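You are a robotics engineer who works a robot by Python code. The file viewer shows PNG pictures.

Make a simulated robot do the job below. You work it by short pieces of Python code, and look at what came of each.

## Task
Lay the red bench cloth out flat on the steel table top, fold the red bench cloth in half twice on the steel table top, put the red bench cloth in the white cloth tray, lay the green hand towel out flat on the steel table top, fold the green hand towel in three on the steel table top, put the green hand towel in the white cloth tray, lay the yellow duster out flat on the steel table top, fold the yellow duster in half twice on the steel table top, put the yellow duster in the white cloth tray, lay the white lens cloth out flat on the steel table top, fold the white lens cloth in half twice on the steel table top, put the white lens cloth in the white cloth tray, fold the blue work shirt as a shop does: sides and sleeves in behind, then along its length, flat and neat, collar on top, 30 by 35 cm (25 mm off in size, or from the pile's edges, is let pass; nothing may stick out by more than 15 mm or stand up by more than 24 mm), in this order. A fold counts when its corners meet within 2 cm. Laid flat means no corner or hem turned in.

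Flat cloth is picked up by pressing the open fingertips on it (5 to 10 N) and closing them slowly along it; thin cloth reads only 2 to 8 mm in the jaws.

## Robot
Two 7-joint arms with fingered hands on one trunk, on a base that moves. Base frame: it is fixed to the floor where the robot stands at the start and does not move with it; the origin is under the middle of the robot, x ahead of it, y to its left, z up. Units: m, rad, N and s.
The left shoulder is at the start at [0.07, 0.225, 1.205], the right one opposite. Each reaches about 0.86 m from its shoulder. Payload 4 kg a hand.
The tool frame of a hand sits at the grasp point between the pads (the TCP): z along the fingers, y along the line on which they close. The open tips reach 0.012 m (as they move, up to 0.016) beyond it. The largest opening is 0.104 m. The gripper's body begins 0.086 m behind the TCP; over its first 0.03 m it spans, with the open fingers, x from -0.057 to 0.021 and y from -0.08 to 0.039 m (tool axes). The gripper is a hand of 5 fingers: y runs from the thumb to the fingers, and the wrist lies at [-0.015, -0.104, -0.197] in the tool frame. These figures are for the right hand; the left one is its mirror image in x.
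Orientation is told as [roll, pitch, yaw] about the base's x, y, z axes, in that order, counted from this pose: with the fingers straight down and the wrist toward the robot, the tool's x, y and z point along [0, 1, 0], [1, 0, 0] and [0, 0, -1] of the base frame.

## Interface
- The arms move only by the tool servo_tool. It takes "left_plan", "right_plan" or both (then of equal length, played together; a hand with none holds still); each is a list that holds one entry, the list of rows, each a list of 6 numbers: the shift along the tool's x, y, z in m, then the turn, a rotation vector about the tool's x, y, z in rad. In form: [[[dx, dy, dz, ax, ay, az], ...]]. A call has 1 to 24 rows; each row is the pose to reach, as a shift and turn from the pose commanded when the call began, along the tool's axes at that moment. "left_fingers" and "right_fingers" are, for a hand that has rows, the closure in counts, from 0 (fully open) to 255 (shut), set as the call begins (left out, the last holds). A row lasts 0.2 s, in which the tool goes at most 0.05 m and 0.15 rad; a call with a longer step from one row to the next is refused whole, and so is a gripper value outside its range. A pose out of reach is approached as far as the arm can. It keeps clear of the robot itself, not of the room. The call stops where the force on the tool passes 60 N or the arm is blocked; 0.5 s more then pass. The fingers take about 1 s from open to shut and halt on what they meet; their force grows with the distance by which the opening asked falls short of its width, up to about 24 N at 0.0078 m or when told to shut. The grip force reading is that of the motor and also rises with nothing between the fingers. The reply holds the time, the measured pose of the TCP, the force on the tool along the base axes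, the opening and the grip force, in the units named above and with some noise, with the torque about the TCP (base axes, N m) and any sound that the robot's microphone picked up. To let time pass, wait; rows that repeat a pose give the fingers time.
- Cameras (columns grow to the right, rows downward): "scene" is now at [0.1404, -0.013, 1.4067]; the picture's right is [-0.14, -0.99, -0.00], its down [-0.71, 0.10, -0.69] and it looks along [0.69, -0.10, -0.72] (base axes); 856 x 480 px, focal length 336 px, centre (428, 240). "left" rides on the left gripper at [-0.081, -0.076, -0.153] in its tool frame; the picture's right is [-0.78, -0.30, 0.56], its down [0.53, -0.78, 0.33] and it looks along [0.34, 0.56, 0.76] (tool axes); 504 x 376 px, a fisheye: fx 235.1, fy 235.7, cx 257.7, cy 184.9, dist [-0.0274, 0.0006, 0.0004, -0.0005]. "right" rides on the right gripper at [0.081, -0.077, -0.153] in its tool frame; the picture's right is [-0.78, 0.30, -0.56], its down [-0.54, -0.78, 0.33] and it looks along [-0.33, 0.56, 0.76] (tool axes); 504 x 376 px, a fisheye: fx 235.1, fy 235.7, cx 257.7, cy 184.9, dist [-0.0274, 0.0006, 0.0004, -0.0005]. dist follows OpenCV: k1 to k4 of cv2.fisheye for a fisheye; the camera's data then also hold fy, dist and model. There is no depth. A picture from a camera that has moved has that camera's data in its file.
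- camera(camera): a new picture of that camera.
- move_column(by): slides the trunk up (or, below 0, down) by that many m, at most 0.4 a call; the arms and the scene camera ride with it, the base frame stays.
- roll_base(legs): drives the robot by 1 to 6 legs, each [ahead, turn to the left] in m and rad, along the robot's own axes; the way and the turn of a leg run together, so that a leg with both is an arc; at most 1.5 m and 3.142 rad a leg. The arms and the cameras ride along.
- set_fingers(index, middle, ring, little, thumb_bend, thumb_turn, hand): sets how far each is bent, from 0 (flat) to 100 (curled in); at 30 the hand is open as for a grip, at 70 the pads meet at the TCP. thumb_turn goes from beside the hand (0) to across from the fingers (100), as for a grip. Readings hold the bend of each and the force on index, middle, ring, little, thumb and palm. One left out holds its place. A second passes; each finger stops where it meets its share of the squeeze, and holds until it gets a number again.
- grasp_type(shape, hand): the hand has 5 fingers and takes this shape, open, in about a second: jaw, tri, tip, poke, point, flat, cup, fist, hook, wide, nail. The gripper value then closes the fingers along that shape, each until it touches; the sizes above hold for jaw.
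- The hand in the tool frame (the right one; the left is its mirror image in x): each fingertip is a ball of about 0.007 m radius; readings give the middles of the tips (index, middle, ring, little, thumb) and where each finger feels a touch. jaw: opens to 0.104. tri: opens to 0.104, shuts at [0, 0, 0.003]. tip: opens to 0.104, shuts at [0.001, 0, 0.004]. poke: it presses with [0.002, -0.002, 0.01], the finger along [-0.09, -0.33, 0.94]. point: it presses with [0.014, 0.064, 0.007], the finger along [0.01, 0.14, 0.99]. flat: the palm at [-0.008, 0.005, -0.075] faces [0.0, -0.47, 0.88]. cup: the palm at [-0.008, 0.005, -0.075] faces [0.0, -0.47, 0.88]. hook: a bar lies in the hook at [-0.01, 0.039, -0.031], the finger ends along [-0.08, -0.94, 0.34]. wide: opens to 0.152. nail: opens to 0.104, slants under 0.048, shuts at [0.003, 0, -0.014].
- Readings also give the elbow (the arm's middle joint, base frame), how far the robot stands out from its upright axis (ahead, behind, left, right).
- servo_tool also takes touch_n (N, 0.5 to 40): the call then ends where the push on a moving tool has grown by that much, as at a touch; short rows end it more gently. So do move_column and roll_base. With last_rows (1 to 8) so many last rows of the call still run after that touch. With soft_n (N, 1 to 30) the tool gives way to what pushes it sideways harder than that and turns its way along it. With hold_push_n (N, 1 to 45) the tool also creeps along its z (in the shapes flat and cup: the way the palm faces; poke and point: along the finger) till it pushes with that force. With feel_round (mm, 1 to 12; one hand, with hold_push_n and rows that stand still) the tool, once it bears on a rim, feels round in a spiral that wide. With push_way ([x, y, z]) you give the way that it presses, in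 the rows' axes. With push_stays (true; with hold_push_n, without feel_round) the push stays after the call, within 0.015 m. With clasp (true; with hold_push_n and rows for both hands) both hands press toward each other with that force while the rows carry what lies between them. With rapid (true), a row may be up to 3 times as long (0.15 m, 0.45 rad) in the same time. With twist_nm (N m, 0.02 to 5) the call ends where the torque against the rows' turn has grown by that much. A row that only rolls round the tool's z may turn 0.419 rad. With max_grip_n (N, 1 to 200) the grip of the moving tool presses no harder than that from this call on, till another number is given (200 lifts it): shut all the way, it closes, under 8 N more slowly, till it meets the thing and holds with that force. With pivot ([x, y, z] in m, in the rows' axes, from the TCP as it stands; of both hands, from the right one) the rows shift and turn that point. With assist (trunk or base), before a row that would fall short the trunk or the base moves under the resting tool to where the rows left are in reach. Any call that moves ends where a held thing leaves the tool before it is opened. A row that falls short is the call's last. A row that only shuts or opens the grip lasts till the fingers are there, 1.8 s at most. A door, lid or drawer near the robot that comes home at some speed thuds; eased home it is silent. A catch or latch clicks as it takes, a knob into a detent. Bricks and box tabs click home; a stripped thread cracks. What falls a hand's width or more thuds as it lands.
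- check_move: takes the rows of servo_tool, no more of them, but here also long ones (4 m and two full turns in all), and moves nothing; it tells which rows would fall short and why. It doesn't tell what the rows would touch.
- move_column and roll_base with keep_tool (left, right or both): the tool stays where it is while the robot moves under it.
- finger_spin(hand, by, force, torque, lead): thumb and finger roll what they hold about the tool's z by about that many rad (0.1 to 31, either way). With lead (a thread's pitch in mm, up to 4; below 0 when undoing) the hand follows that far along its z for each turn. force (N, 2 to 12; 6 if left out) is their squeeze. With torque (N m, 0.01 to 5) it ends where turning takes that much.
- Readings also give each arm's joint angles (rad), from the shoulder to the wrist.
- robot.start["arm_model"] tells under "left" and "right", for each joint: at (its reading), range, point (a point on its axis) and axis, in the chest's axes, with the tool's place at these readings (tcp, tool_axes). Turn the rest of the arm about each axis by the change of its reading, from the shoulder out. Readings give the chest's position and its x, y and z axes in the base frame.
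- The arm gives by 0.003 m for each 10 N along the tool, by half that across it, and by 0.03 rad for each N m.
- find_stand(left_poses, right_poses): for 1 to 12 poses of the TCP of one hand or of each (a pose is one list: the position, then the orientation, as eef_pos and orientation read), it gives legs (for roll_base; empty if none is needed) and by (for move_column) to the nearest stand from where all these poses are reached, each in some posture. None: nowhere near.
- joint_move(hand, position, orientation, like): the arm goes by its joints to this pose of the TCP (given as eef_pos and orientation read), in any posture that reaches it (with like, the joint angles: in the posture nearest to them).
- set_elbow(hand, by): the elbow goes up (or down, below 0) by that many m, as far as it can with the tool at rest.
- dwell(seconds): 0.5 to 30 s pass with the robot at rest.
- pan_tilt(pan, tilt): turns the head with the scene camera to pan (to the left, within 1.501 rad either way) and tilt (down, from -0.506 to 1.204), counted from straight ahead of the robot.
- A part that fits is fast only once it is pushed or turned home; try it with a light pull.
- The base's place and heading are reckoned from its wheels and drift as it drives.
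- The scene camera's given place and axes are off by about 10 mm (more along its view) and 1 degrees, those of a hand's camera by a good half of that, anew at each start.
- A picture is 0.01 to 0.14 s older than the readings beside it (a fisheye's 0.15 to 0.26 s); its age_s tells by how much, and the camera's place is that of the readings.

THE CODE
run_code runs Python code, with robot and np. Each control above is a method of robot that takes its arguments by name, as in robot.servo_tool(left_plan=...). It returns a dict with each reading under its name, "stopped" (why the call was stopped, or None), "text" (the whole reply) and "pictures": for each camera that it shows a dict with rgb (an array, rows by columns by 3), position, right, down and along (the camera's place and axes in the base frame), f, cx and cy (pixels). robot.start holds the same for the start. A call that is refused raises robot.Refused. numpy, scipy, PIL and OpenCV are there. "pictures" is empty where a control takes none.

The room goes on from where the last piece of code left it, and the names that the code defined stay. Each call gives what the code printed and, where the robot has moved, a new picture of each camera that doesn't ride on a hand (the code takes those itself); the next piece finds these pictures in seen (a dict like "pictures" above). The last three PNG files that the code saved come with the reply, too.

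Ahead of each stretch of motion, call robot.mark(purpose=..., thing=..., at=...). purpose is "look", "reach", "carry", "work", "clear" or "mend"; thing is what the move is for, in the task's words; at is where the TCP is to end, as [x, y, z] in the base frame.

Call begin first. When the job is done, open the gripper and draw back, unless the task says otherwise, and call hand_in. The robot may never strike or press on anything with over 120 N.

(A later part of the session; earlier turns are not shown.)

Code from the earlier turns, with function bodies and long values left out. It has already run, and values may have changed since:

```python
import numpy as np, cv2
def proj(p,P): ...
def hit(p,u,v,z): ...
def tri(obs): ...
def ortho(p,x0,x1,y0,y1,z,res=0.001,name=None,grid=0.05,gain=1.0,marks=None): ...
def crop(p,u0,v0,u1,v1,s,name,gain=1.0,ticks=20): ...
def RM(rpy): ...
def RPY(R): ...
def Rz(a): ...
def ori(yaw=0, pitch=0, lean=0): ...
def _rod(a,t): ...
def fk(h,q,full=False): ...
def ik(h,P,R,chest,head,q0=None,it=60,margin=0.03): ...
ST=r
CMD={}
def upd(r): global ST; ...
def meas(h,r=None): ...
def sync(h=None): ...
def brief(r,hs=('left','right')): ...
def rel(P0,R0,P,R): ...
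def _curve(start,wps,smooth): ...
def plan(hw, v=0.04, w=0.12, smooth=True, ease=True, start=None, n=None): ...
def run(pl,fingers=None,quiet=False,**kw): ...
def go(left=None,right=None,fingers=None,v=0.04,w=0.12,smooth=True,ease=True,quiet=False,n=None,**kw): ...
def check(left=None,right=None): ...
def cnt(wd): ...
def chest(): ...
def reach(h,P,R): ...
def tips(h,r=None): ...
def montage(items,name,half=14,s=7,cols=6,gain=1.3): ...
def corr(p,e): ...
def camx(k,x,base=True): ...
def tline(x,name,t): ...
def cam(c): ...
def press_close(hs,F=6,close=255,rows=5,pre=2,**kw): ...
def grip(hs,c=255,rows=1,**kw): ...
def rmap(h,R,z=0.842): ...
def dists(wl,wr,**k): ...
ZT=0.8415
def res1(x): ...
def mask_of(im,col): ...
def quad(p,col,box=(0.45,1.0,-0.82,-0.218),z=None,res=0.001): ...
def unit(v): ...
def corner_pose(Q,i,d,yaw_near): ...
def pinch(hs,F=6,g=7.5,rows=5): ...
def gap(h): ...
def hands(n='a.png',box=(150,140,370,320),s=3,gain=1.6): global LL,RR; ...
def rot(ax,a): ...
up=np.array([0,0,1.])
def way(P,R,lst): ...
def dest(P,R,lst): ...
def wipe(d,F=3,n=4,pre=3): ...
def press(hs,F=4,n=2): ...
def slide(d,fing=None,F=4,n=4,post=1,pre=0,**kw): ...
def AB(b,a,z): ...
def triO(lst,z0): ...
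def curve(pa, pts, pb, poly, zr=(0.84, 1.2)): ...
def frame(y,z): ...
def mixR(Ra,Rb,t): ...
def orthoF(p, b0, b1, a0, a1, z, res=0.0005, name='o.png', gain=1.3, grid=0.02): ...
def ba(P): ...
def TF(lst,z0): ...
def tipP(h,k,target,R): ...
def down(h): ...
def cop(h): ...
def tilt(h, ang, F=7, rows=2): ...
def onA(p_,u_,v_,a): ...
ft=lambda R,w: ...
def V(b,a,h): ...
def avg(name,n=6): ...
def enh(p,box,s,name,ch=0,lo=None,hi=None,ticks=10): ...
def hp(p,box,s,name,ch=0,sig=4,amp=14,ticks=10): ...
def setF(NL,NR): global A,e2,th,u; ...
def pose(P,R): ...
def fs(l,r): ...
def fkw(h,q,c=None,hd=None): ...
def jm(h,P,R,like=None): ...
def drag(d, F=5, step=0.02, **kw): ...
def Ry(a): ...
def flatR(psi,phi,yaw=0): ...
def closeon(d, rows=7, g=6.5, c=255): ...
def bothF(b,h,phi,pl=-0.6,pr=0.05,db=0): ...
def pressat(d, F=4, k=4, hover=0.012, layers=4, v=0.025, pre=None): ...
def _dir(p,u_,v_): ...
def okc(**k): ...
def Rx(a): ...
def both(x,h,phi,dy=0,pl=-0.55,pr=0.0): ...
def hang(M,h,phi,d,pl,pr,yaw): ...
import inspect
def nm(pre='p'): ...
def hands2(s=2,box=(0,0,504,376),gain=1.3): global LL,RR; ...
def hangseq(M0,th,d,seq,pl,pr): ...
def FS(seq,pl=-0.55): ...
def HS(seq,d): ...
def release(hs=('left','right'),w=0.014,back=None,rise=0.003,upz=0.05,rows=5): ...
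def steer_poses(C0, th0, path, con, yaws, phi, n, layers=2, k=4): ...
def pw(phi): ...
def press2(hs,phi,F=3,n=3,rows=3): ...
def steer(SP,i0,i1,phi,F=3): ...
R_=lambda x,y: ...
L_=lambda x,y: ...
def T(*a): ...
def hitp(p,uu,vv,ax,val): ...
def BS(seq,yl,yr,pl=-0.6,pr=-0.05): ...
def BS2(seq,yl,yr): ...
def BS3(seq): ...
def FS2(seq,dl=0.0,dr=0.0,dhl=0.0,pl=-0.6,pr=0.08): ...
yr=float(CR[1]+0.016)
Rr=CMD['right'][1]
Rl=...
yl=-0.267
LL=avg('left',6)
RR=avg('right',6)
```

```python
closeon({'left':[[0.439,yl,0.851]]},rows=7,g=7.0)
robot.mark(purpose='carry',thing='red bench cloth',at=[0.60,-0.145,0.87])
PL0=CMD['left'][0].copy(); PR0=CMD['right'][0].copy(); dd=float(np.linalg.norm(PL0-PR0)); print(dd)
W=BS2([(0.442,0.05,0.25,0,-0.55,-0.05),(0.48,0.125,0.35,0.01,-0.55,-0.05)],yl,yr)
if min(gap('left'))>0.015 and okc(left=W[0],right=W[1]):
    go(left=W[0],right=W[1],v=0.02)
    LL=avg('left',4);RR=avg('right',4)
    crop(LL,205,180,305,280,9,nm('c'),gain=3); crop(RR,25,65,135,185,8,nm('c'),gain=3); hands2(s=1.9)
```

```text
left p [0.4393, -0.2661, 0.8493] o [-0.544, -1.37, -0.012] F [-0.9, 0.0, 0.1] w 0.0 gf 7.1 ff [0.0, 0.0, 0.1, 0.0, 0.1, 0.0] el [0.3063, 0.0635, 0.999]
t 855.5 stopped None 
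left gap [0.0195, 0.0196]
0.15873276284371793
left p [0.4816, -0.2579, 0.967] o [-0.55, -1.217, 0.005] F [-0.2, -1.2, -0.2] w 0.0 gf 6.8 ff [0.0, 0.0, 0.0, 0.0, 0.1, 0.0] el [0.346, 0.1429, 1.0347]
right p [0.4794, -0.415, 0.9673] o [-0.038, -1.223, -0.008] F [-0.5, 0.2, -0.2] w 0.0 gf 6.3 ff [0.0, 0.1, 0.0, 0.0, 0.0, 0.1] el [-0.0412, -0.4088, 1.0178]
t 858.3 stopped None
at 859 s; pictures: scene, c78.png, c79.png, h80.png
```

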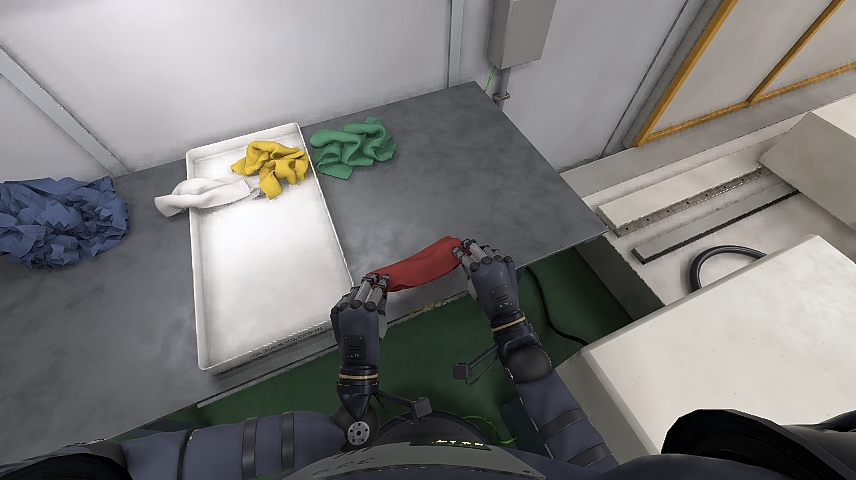

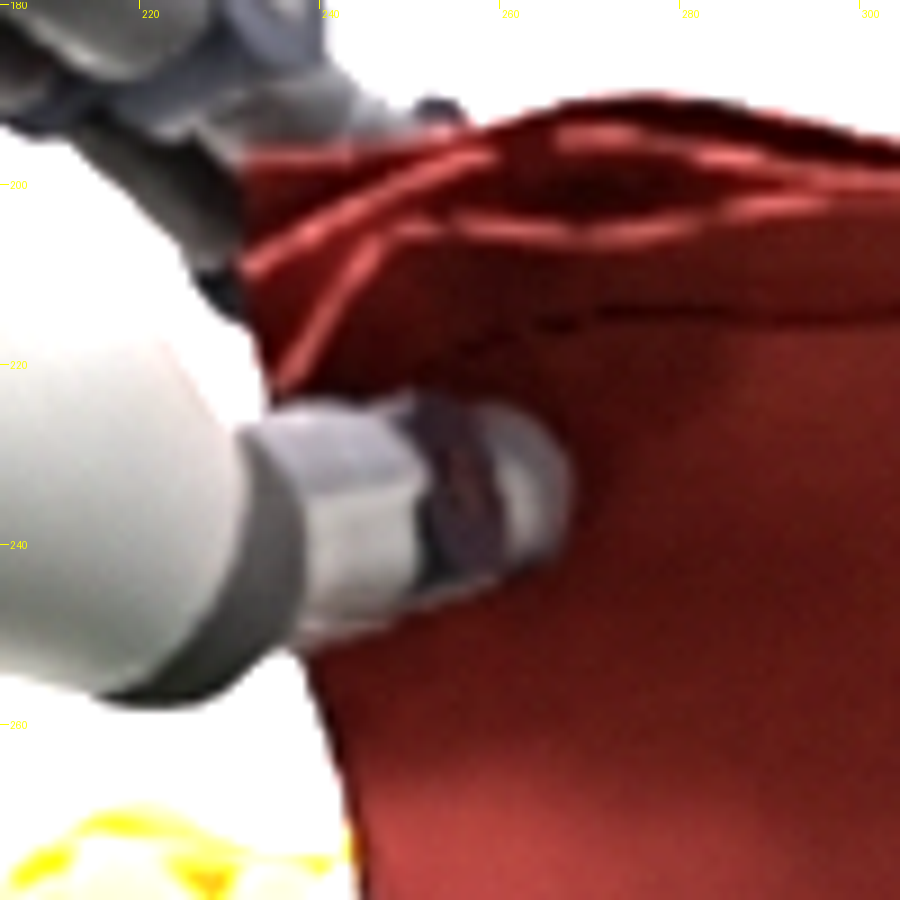

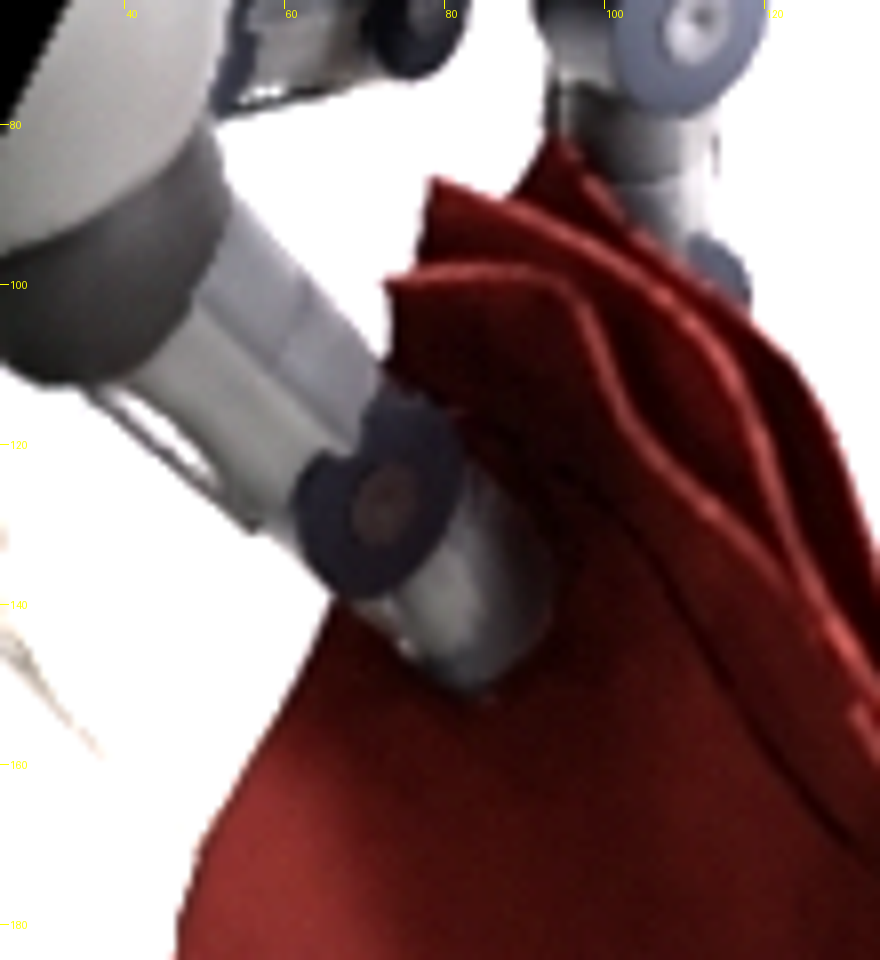

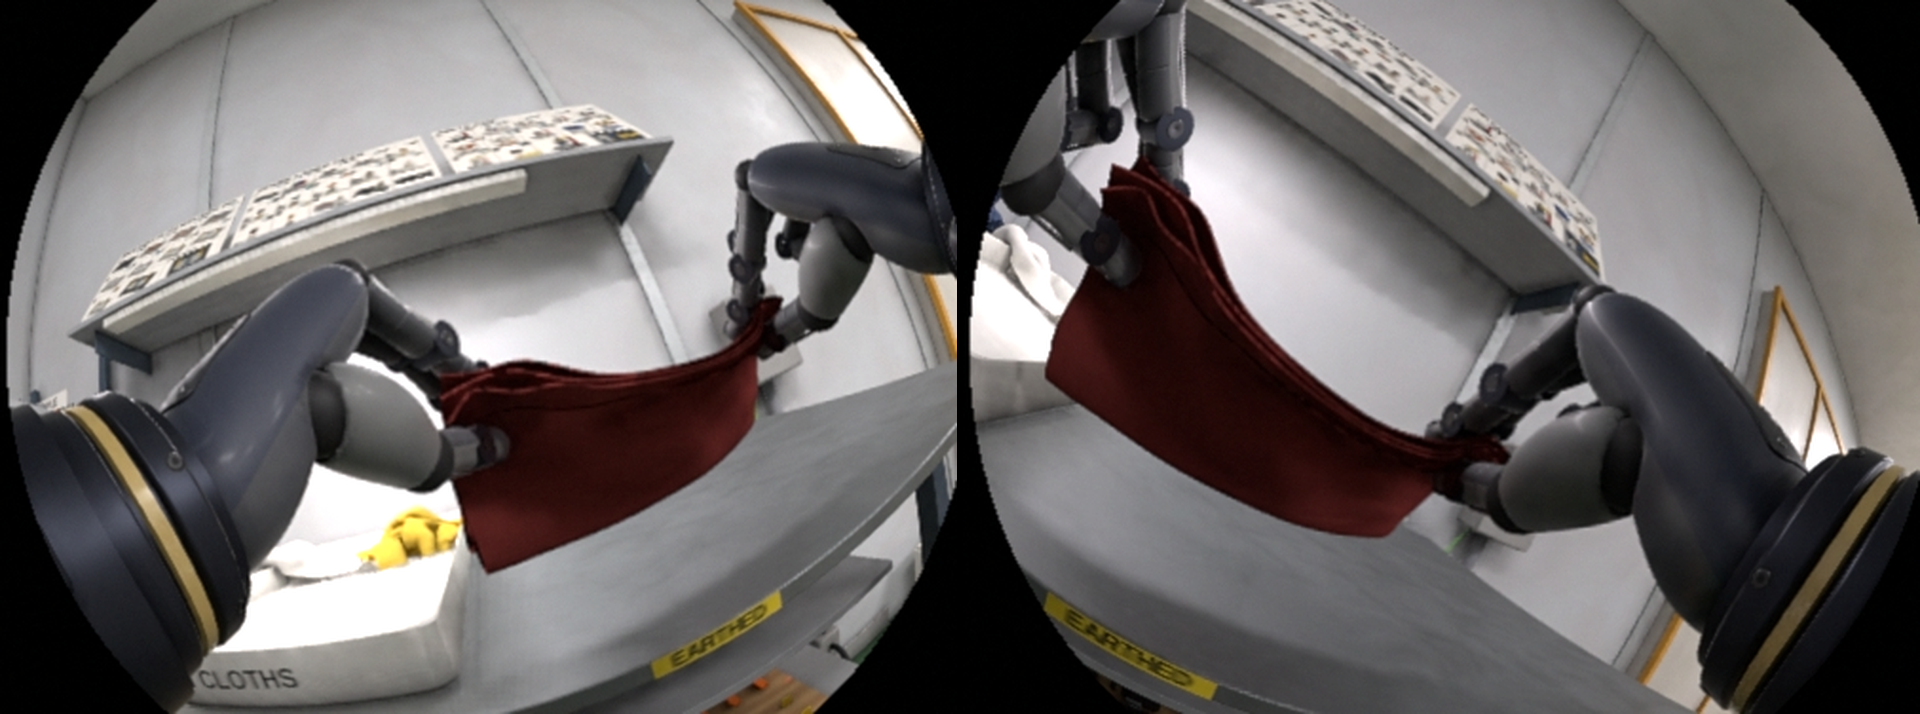

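```python
dyT=0.012-yl
s=[(0.53,0.165,0.5,0.10,-0.55,-0.02),(0.60,0.16,0.6,dyT-0.04,-0.55,0.0),(0.645,0.125,0.65,dyT,-0.55,0.0),(0.643,0.085,0.75,dyT,-0.55,0.0)]
s2=[(0.63,0.055,0.95,dyT,-0.52,0.0),(0.617,0.03,1.12,dyT,-0.5,0.0)]
W=BS2(s,yl,yr); W2=BS2(s2,yl,yr)
r=check(left=W[0]+W2[0],right=W[1]+W2[1])
if 'fall short' not in r['text']:
    go(left=W[0],right=W[1],v=0.028)
    hands2(s=1.9)
```

```text
every row is in reach
left fingertips at the last pose, as now bent (base frame): [[0.621, 0.002, 0.874], [0.624, 0.016, 0.865], [0.592, 0.065, 0.911], [0.592, 0.078, 0.91], [0.607, 0.009, 0.864]]
right fingertips at the last pose, as now bent (base frame): [[0.62, -0.137, 0.869], [0.623, -0.156, 0.869], [0.585, -0.172, 0.929], [0.582, -0.184, 0.932], [0.608, -0.148, 0.863]]
left p [0.6414, 0.0129, 0.9272] o [-0.548, -0.821, 0.003] F [1.2, 0.4, 0.0] w 0.0 gf 6.7 ff [0.1, 0.0, 0.0, 0.1, 0.1, 0.0] el [0.3786, 0.2946, 1.2126]
right p [0.6417, -0.1446, 0.9261] o [0.01, -0.817, -0.006] F [-0.1, -1.0, -0.4] w 0.0 gf 7.0 ff [0.0, 0.0, 0.0, 0.1, 0.0, 0.0] el [0.2635, -0.4166, 1.0417]
t 864.4 stopped None
at 865 s; pictures: scene, h81.png
```

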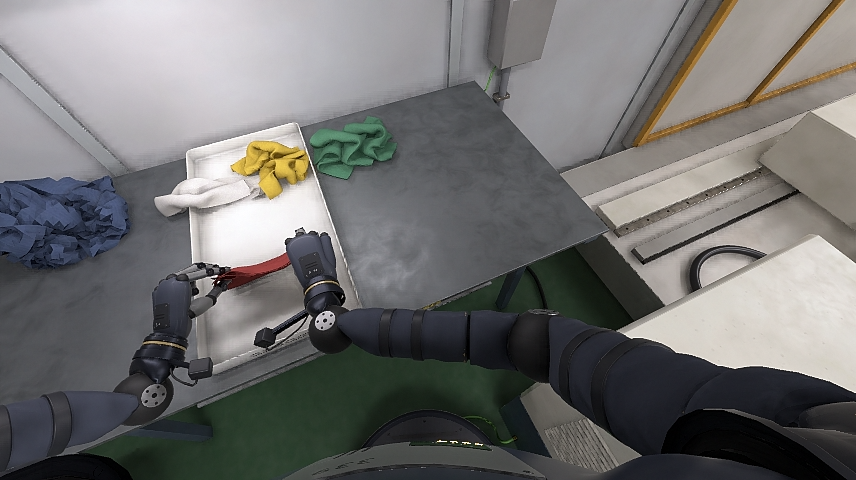

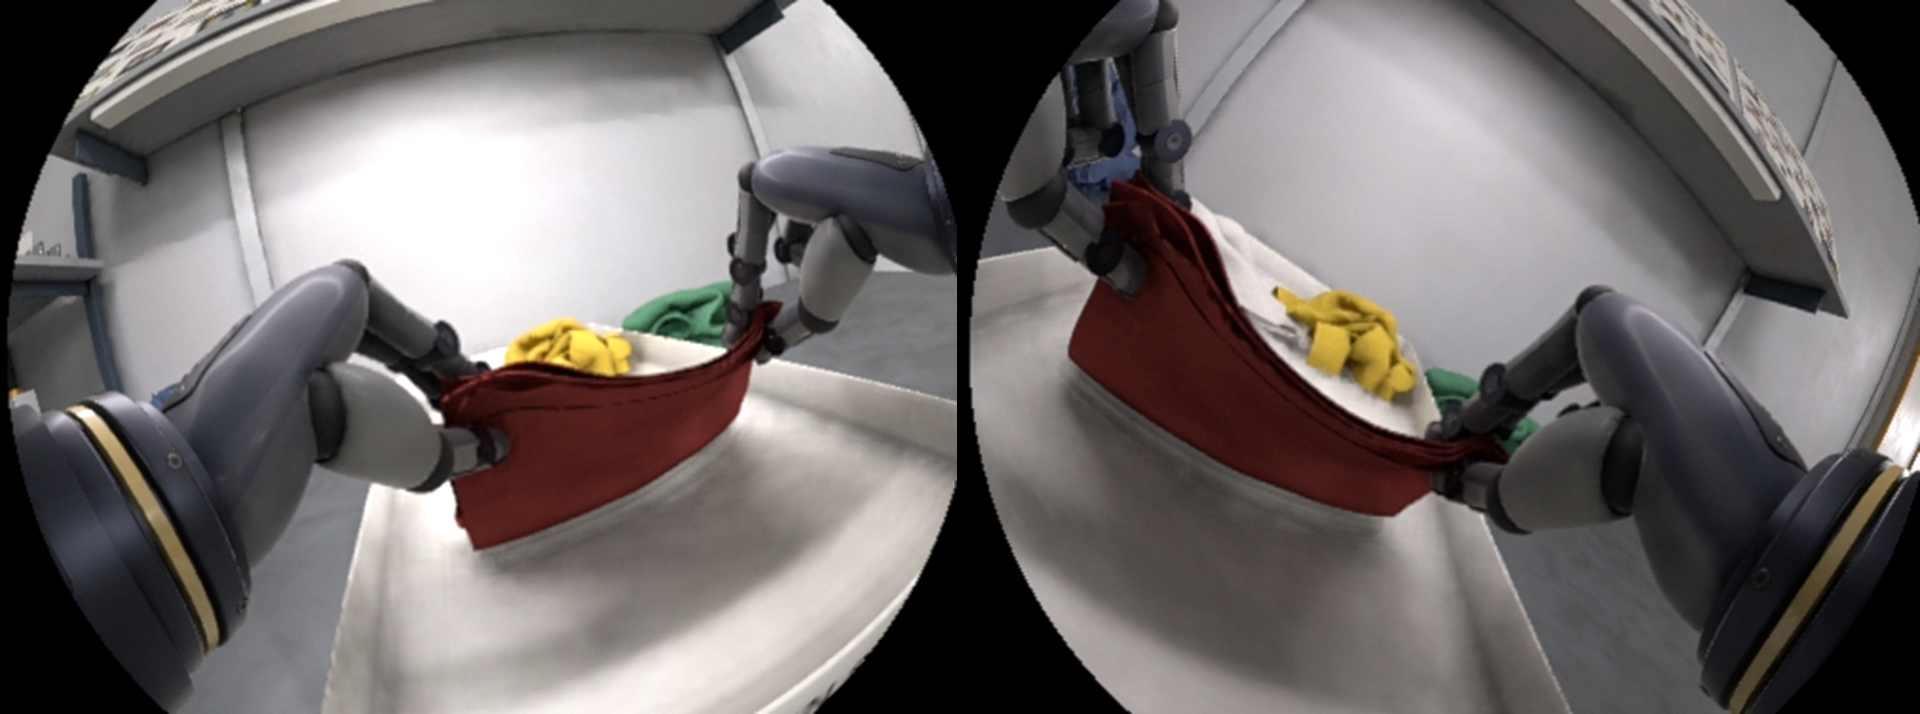

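```python
T(L_(474,549),R_(1068,356)); T(L_(739,412),R_(1394,516))
s2=[(0.63,0.058,0.85,dyT,-0.53,0.0),(0.615,0.038,1.03,dyT,-0.5,0.0),(0.61,0.029,1.1,dyT,-0.5,0.0)]
W2=BS2(s2,yl,yr)
go(left=W2[0],right=W2[1],v=0.012,touch_n=5)
hands2(s=1.9)
```

```text
[0.6545 0.032  0.8534] [0.0008, 0.0008]
[ 0.6794 -0.1588  0.8596] [0.0008, 0.0008]
left p [0.6072, 0.0139, 0.8731] o [-0.498, -0.469, 0.003] F [0.0, -0.2, 3.1] w 0.0 gf 6.9 ff [0.0, 0.0, 0.0, 0.0, 0.1, 0.0] el [0.3807, 0.3005, 1.2234]
right p [0.6093, -0.1452, 0.8723] o [0.005, -0.471, -0.003] F [0.0, 0.8, -0.6] w 0.0 gf 6.6 ff [0.1, 0.0, 0.0, 0.0, 0.0, 0.0] el [0.2592, -0.4158, 1.0398]
t 868.0 stopped None
at 868 s; pictures: scene, h82.png
```

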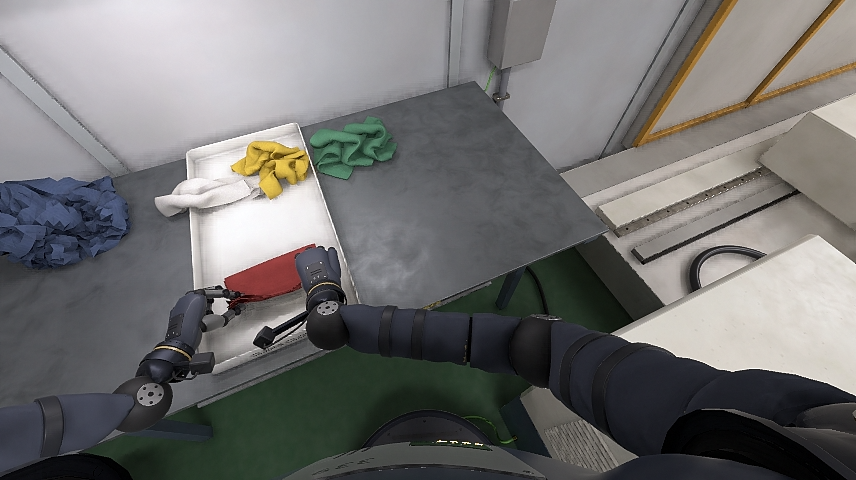

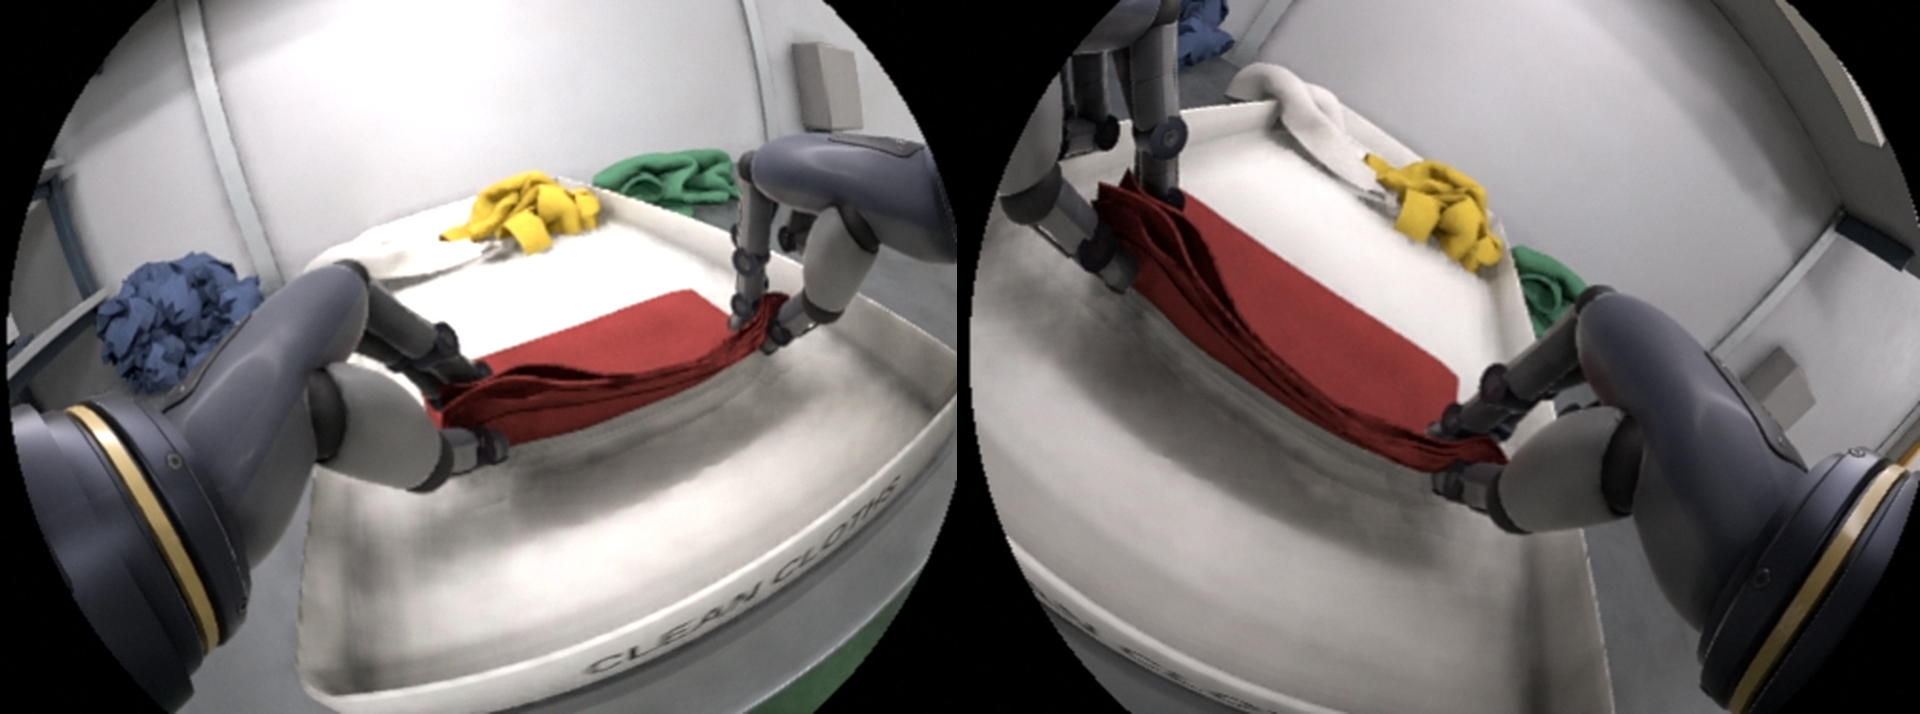

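```python
sync(); robot.mark(purpose='clear',thing='red bench cloth',at=[0.57,-0.145,0.95])
release(w=0.02,rise=0.005)
W={}
for h in ('left','right'):
    P,R=CMD[h]; W[h]=[(P+np.array([-0.018,0,0.006]),R),(P+np.array([-0.036,0,0.022]),R),(P+np.array([-0.045,0,0.08]),R)]
go(**W,v=0.016)
hands2(s=1.9); p=avg('scene',4); ortho(p,0.48,0.80,-0.24,0.14,ZT+0.012,name=nm('o'),res=0.0004,gain=1.2)
```

```text
[[0.037, 0.0368], [0.0369, 0.0358]]
left p [0.5648, 0.0114, 0.9559] o [-0.496, -0.468, 0.004] F [-0.1, -0.5, 0.2] w 0.0202 gf 0.0 ff [0.0, 0.0, 0.0, 0.0, 0.0, 0.1] el [0.3682, 0.3214, 1.2923]
right p [0.5672, -0.1463, 0.9556] o [0.005, -0.473, -0.003] F [0.4, 0.1, -1.0] w 0.0205 gf 0.1 ff [0.0, 0.1, 0.0, 0.0, 0.0, 0.1] el [0.2504, -0.4378, 1.0389]
t 871.6 stopped None
at 872 s; pictures: scene, h83.png, o84.png
```

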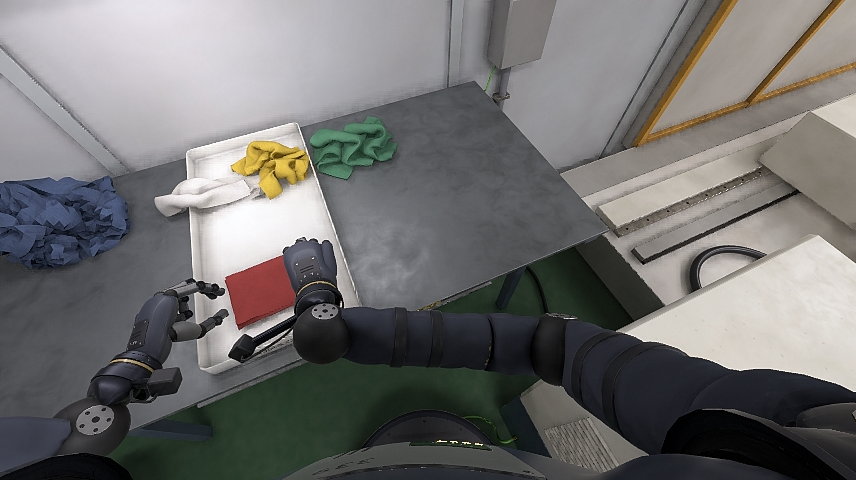

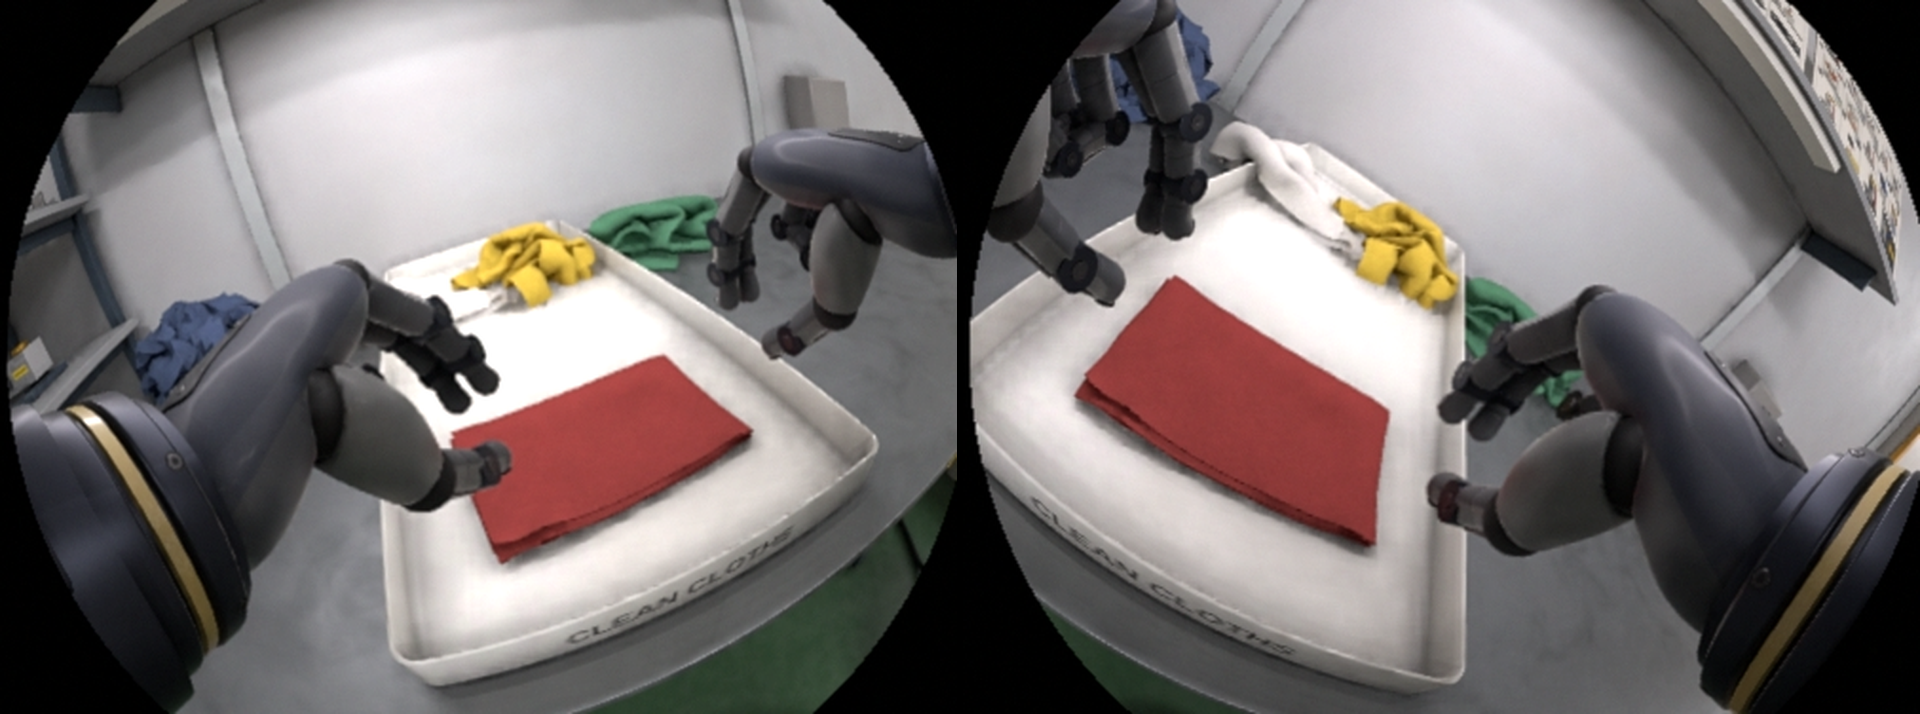

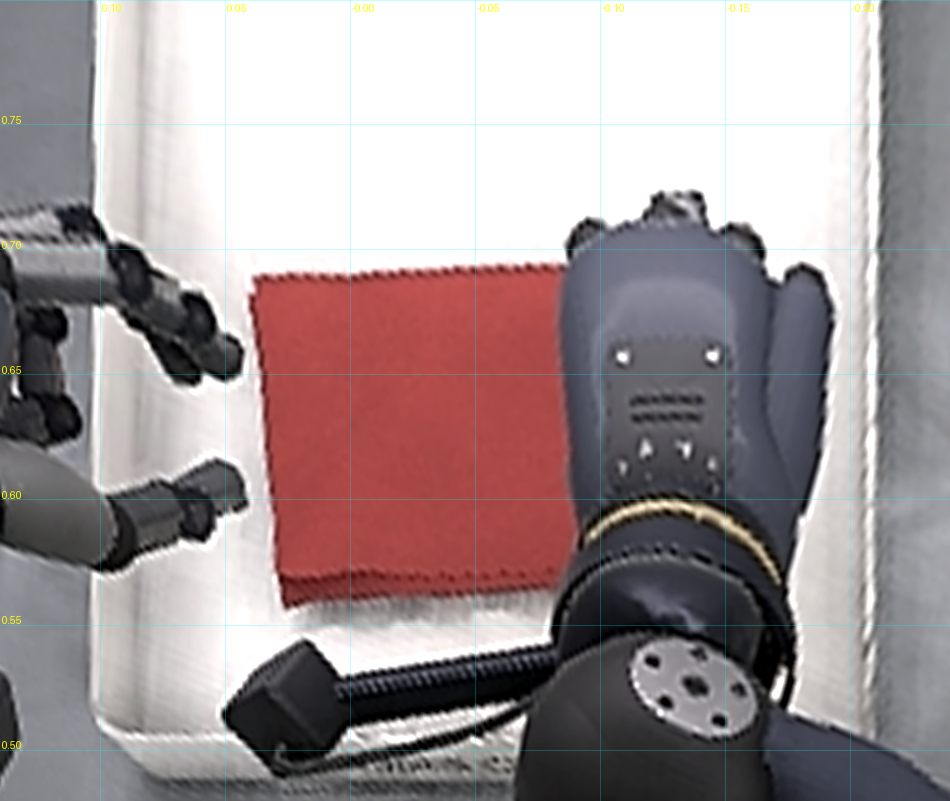

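```python
p=avg('scene',12); crop(p,295,105,410,190,10,nm('c'),gain=1.6)
ortho(p,0.82,1.16,-0.52,-0.18,ZT+0.015,name=nm('o'),res=0.0004,gain=1.6)
```

```text
at 872 s; pictures: c85.png, o86.png
```

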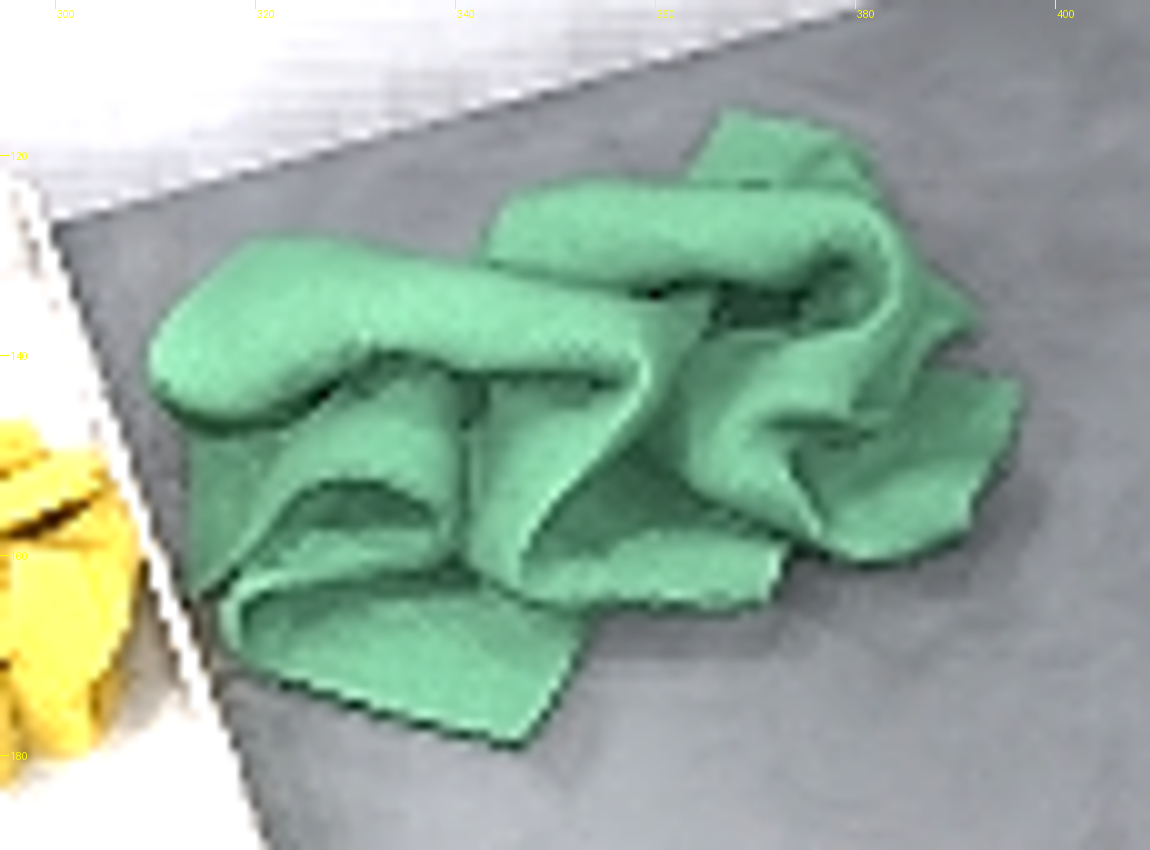

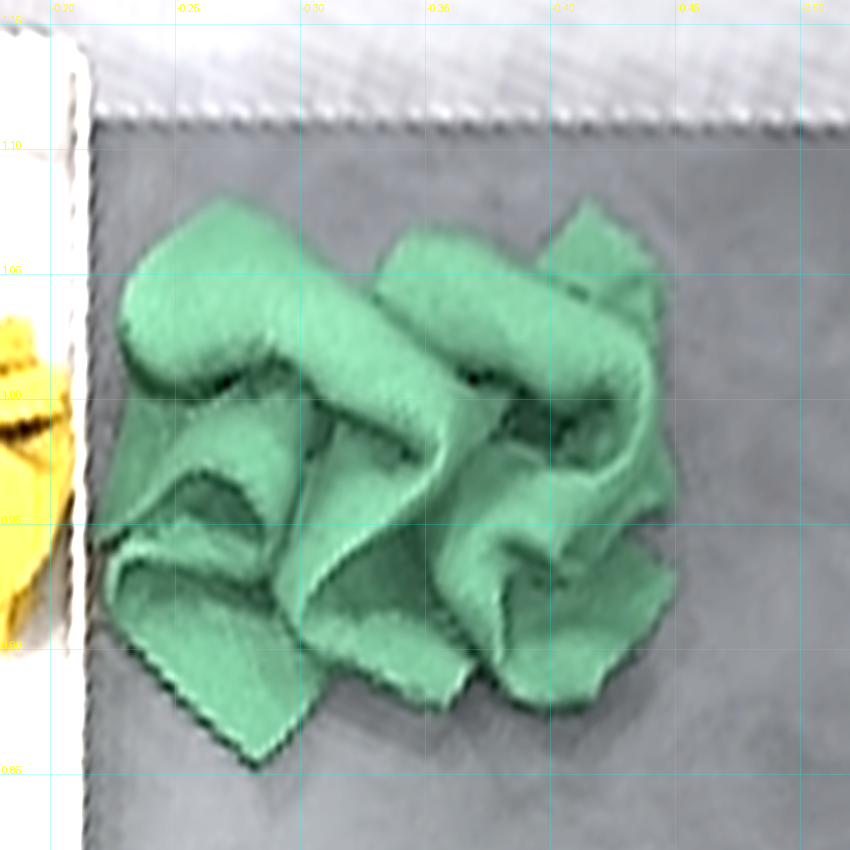

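```python
robot.mark(purpose='reach',thing='green hand towel',at=[0.87,-0.29,0.87])
WL=[(np.array([0.60,-0.08,1.0]),flatR(-0.3,1.2,-0.2)),(np.array([0.69,-0.205,0.99]),flatR(0,1.25,-0.45))]
WR=[(np.array([0.58,-0.27,1.0]),flatR(0,1.2,0.1)),(np.array([0.67,-0.41,0.99]),flatR(0,1.25,0.2))]
if okc(left=WL,right=WR):
    go(left=WL,right=WR,v=0.04,fingers={'left':cnt(0.015),'right':cnt(0.015)})
    r=upd(robot.roll_base(legs=[[0.17,0.0]])); sync(); brief(r,['left','right']); print(r['robot x, y, heading'])
    LL=avg('left',4);RR=avg('right',4); hands2(s=1.9)
```

```text
at 872 s; pictures: scene
```

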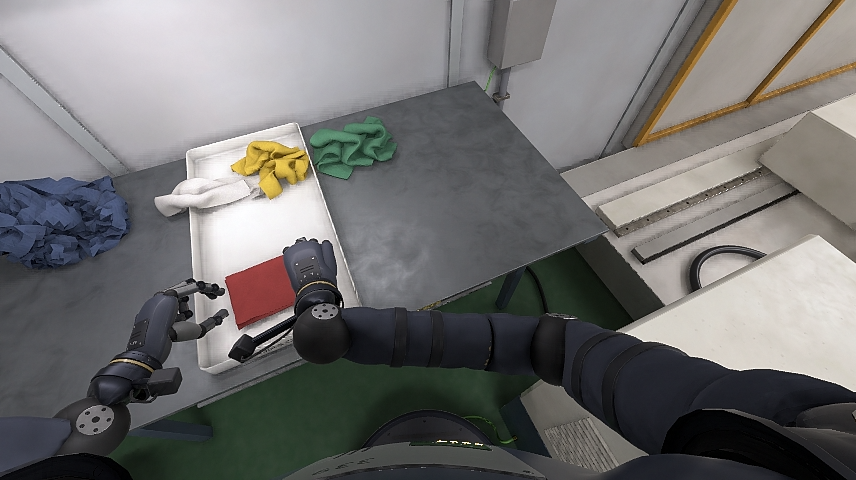

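```python
r=check(left=WL,right=WR)
print(ST['left_joint angles'],ST['right_joint angles'])
```

```text
right hand would fall short: row 1, 2 (row 1: the arm would meet the robot's body; short by 0.021 m and 0.017 rad; another posture of the arm reaches the last pose; with assist the robot looks for a place from which the rows are in reach)
left fingertips at the last pose, as now bent (base frame): [[0.702, -0.221, 0.992], [0.71, -0.205, 0.992], [0.68, -0.172, 1.041], [0.682, -0.161, 1.047], [0.675, -0.198, 0.982]]
right fingertips at the last pose, as now bent (base frame): [[0.685, -0.398, 0.99], [0.689, -0.414, 0.99], [0.652, -0.438, 1.039], [0.651, -0.45, 1.045], [0.654, -0.412, 0.98]]
[0.138, 1.546, -1.326, 2.218, -1.094, -0.972, 2.791] [0.525, -0.03, -1.424, 1.7, 2.648, 1.307, -1.946]
at 872 s; pictures: scene
```

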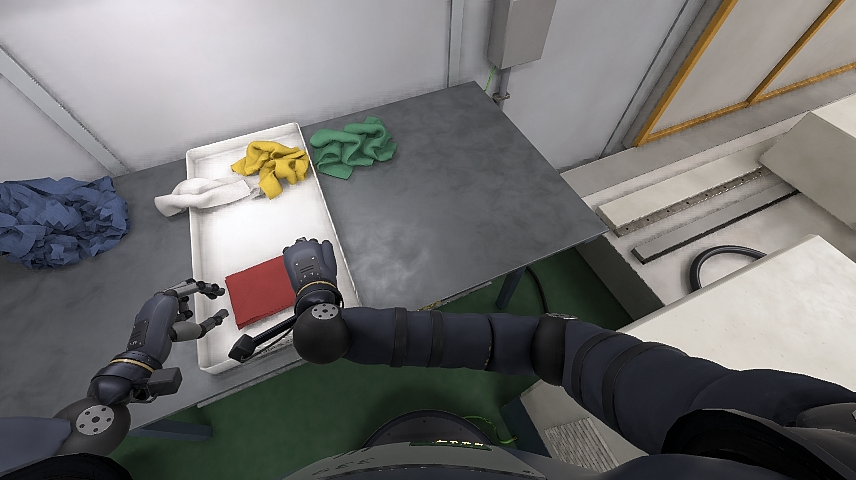

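```python
for name,WR in {'a':[(np.array([0.60,-0.27,0.98]),flatR(0,1.1,0.0)),(np.array([0.67,-0.41,0.99]),flatR(0,1.25,0.2))],
 'b':[(np.array([0.62,-0.30,0.97]),flatR(0,1.1,0.3)),(np.array([0.67,-0.41,0.99]),flatR(0,1.25,0.3))],
 'c':[(np.array([0.63,-0.29,0.97]),flatR(0,0.9,0.1)),(np.array([0.66,-0.41,0.98]),flatR(0,0.9,0.2)),(np.array([0.67,-0.41,0.99]),flatR(0,1.25,0.2))]}.items():
    print(name); r=check(right=WR)
```

```text
a
right hand would fall short: row 2 (row 2: joint 5 at its end (1 is at the shoulder); short by 0.136 m and 0.227 rad; another posture of the arm reaches the last pose; with assist the robot looks for a place from which the rows are in reach)
right fingertips at the last pose, as now bent (base frame): [[0.685, -0.398, 0.99], [0.689, -0.414, 0.99], [0.652, -0.438, 1.039], [0.651, -0.45, 1.045], [0.654, -0.412, 0.98]]
b
right hand would fall short: row 1, 2 (row 1: joint 5 at its end (1 is at the shoulder); short by 0.071 m and 0.14 rad; another posture of the arm reaches the last pose; with assist the robot looks for a place from which the rows are in reach)
right fingertips at the last pose, as now bent (base frame): [[0.684, -0.396, 0.99], [0.689, -0.412, 0.99], [0.655, -0.44, 1.039], [0.655, -0.451, 1.045], [0.655, -0.414, 0.98]]
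c
right hand would fall short: row 3 (row 3: joint 3, 5 at its end (1 is at the shoulder); short by 0.004 m and 0.087 rad; another posture of the arm reaches the last pose; with assist the robot looks for a place from which the rows are in reach)
right fingertips at the last pose, as now bent (base frame): [[0.685, -0.398, 0.99], [0.689, -0.414, 0.99], [0.652, -0.438, 1.039], [0.651, -0.45, 1.045], [0.654, -0.412, 0.98]]
at 872 s; pictures: scene
```

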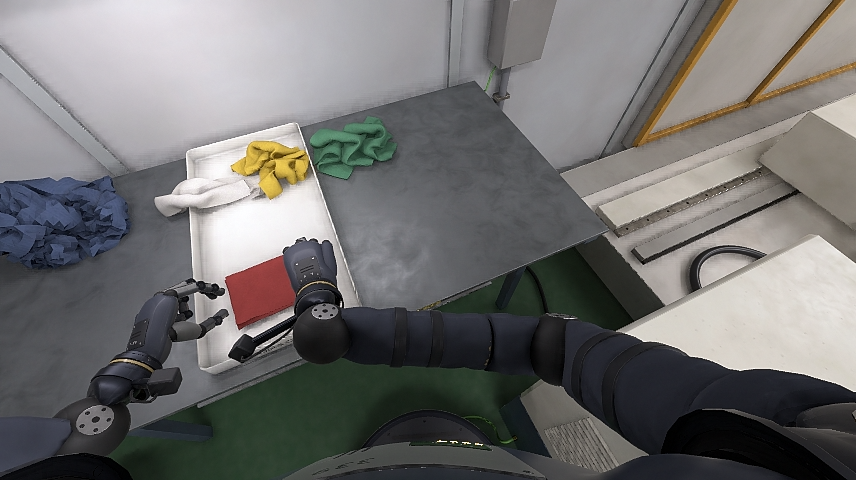

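```python
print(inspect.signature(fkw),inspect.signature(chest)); c_=chest(); print(c_)
o=fkw('right',np.array(ST['right_joint angles'])); print(o)
s=ik('right',np.array([0.67,-0.41,1.0]),flatR(0,1.25,0.2),*c_,q0=np.array([0.4,0.45,-0.7,1.6,0.1,-0.5,0.4])); print(s)
```

```text
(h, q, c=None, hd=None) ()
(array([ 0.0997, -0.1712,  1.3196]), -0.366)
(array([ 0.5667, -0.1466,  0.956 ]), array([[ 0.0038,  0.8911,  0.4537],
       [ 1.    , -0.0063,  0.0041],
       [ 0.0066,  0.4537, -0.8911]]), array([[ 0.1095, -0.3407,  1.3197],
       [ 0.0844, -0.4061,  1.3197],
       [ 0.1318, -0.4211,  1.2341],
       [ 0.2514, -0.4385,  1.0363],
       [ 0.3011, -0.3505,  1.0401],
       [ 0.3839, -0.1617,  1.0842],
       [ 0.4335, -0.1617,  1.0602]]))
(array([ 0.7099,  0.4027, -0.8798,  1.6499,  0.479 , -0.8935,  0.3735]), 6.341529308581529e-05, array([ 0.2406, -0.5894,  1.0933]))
at 872 s; pictures: none, as the robot has not moved
```

```python
def jpath(h,q1,n=10):
    q0=np.array(ST[h+'_joint angles']); sg=1 if h=='right' else -1
    for k in range(n+1):
        P,R,J=fkw(h,q0+(q1-q0)*k/n); camp=P+R@np.array([sg*0.081,-0.077,-0.153])
        print(k,P.round(3),'cam',camp.round(3),'wrist',J[5].round(3),'el',J[3].round(3))
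jpath('right',s[0])
```

```text
0 [ 0.567 -0.147  0.956] cam [ 0.429 -0.066  1.058] wrist [ 0.384 -0.162  1.084] el [ 0.251 -0.438  1.036]
1 [ 0.614 -0.152  1.013] cam [ 0.451 -0.088  1.087] wrist [ 0.404 -0.187  1.084] el [ 0.252 -0.454  1.039]
2 [ 0.638 -0.155  1.069] cam [ 0.458 -0.113  1.11 ] wrist [ 0.423 -0.213  1.084] el [ 0.253 -0.47   1.043]
3 [ 0.644 -0.153  1.112] cam [ 0.456 -0.139  1.123] wrist [ 0.44  -0.241  1.087] el [ 0.253 -0.486  1.047]
4 [ 0.64  -0.15   1.134] cam [ 0.451 -0.167  1.127] wrist [ 0.456 -0.27   1.091] el [ 0.253 -0.501  1.052]
5 [ 0.633 -0.15   1.133] cam [ 0.45  -0.196  1.125] wrist [ 0.471 -0.3    1.097] el [ 0.252 -0.517  1.057]
6 [ 0.631 -0.163  1.111] cam [ 0.453 -0.227  1.121] wrist [ 0.484 -0.33   1.105] el [ 0.251 -0.532  1.063]
7 [ 0.637 -0.193  1.077] cam [ 0.463 -0.257  1.119] wrist [ 0.494 -0.362  1.115] el [ 0.249 -0.547  1.07 ]
8 [ 0.649 -0.246  1.041] cam [ 0.48  -0.287  1.118] wrist [ 0.503 -0.393  1.126] el [ 0.247 -0.561  1.077]
9 [ 0.662 -0.319  1.013] cam [ 0.504 -0.318  1.119] wrist [ 0.51  -0.425  1.14 ] el [ 0.244 -0.576  1.085]
10 [ 0.67 -0.41  1.  ] cam [ 0.535 -0.355  1.121] wrist [ 0.515 -0.457  1.154] el [ 0.241 -0.589  1.093]
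at 872 s; pictures: none, as the robot has not moved
```

```python
jm('right',np.array([0.67,-0.41,1.0]),flatR(0,1.25,0.2),like=s[0])
WL=[(np.array([0.61,-0.08,1.0]),flatR(-0.3,1.2,-0.2)),(np.array([0.69,-0.205,0.99]),flatR(0,1.25,-0.45))]
if okc(left=WL):
    go(left=WL,v=0.04,fingers={'left':cnt(0.015)})
    r=upd(robot.roll_base(legs=[[0.17,0.0]])); sync(); brief(r,['left','right']); print(r['robot x, y, heading'])
    hands2(s=1.9)
```

```text
right p [0.6702, -0.4107, 1.0001] o [0.005, -0.317, 0.199] F [1.0, -0.1, 0.4] w 0.0205 gf 0.0 ff [0.1, 0.0, 0.0, 0.0, 0.1, 0.1] el [0.2402, -0.5898, 1.092]
t 875.0 stopped None 
[0.7, 0.394, -0.859, 1.648, 0.482, -0.902, 0.358]
left p [0.69, -0.2059, 0.9926] o [0.0, -0.321, -0.455] F [-0.4, 1.0, 0.3] w 0.0161 gf 0.1 ff [0.1, 0.0, 0.0, 0.1, 0.0, 0.0] el [0.4893, 0.1806, 1.1748]
t 877.3 stopped None 
left p [0.8486, -0.2675, 0.9924] o [-0.002, -0.324, -0.454] F [0.6, 0.1, -0.2] w 0.0161 gf 0.0 ff [0.0, 0.0, 0.0, 0.1, 0.0, 0.0] el [0.6478, 0.1223, 1.1726]
right p [0.8286, -0.4716, 1.0001] o [0.003, -0.319, 0.198] F [-0.5, 0.2, 0.4] w 0.0205 gf 0.1 ff [0.0, 0.0, 0.0, 0.1, 0.0, 0.0] el [0.4, -0.6461, 1.092]
t 879.4 stopped None 
[0.2592, -0.2328, -0.364]
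at 879 s; pictures: scene, h87.png
```

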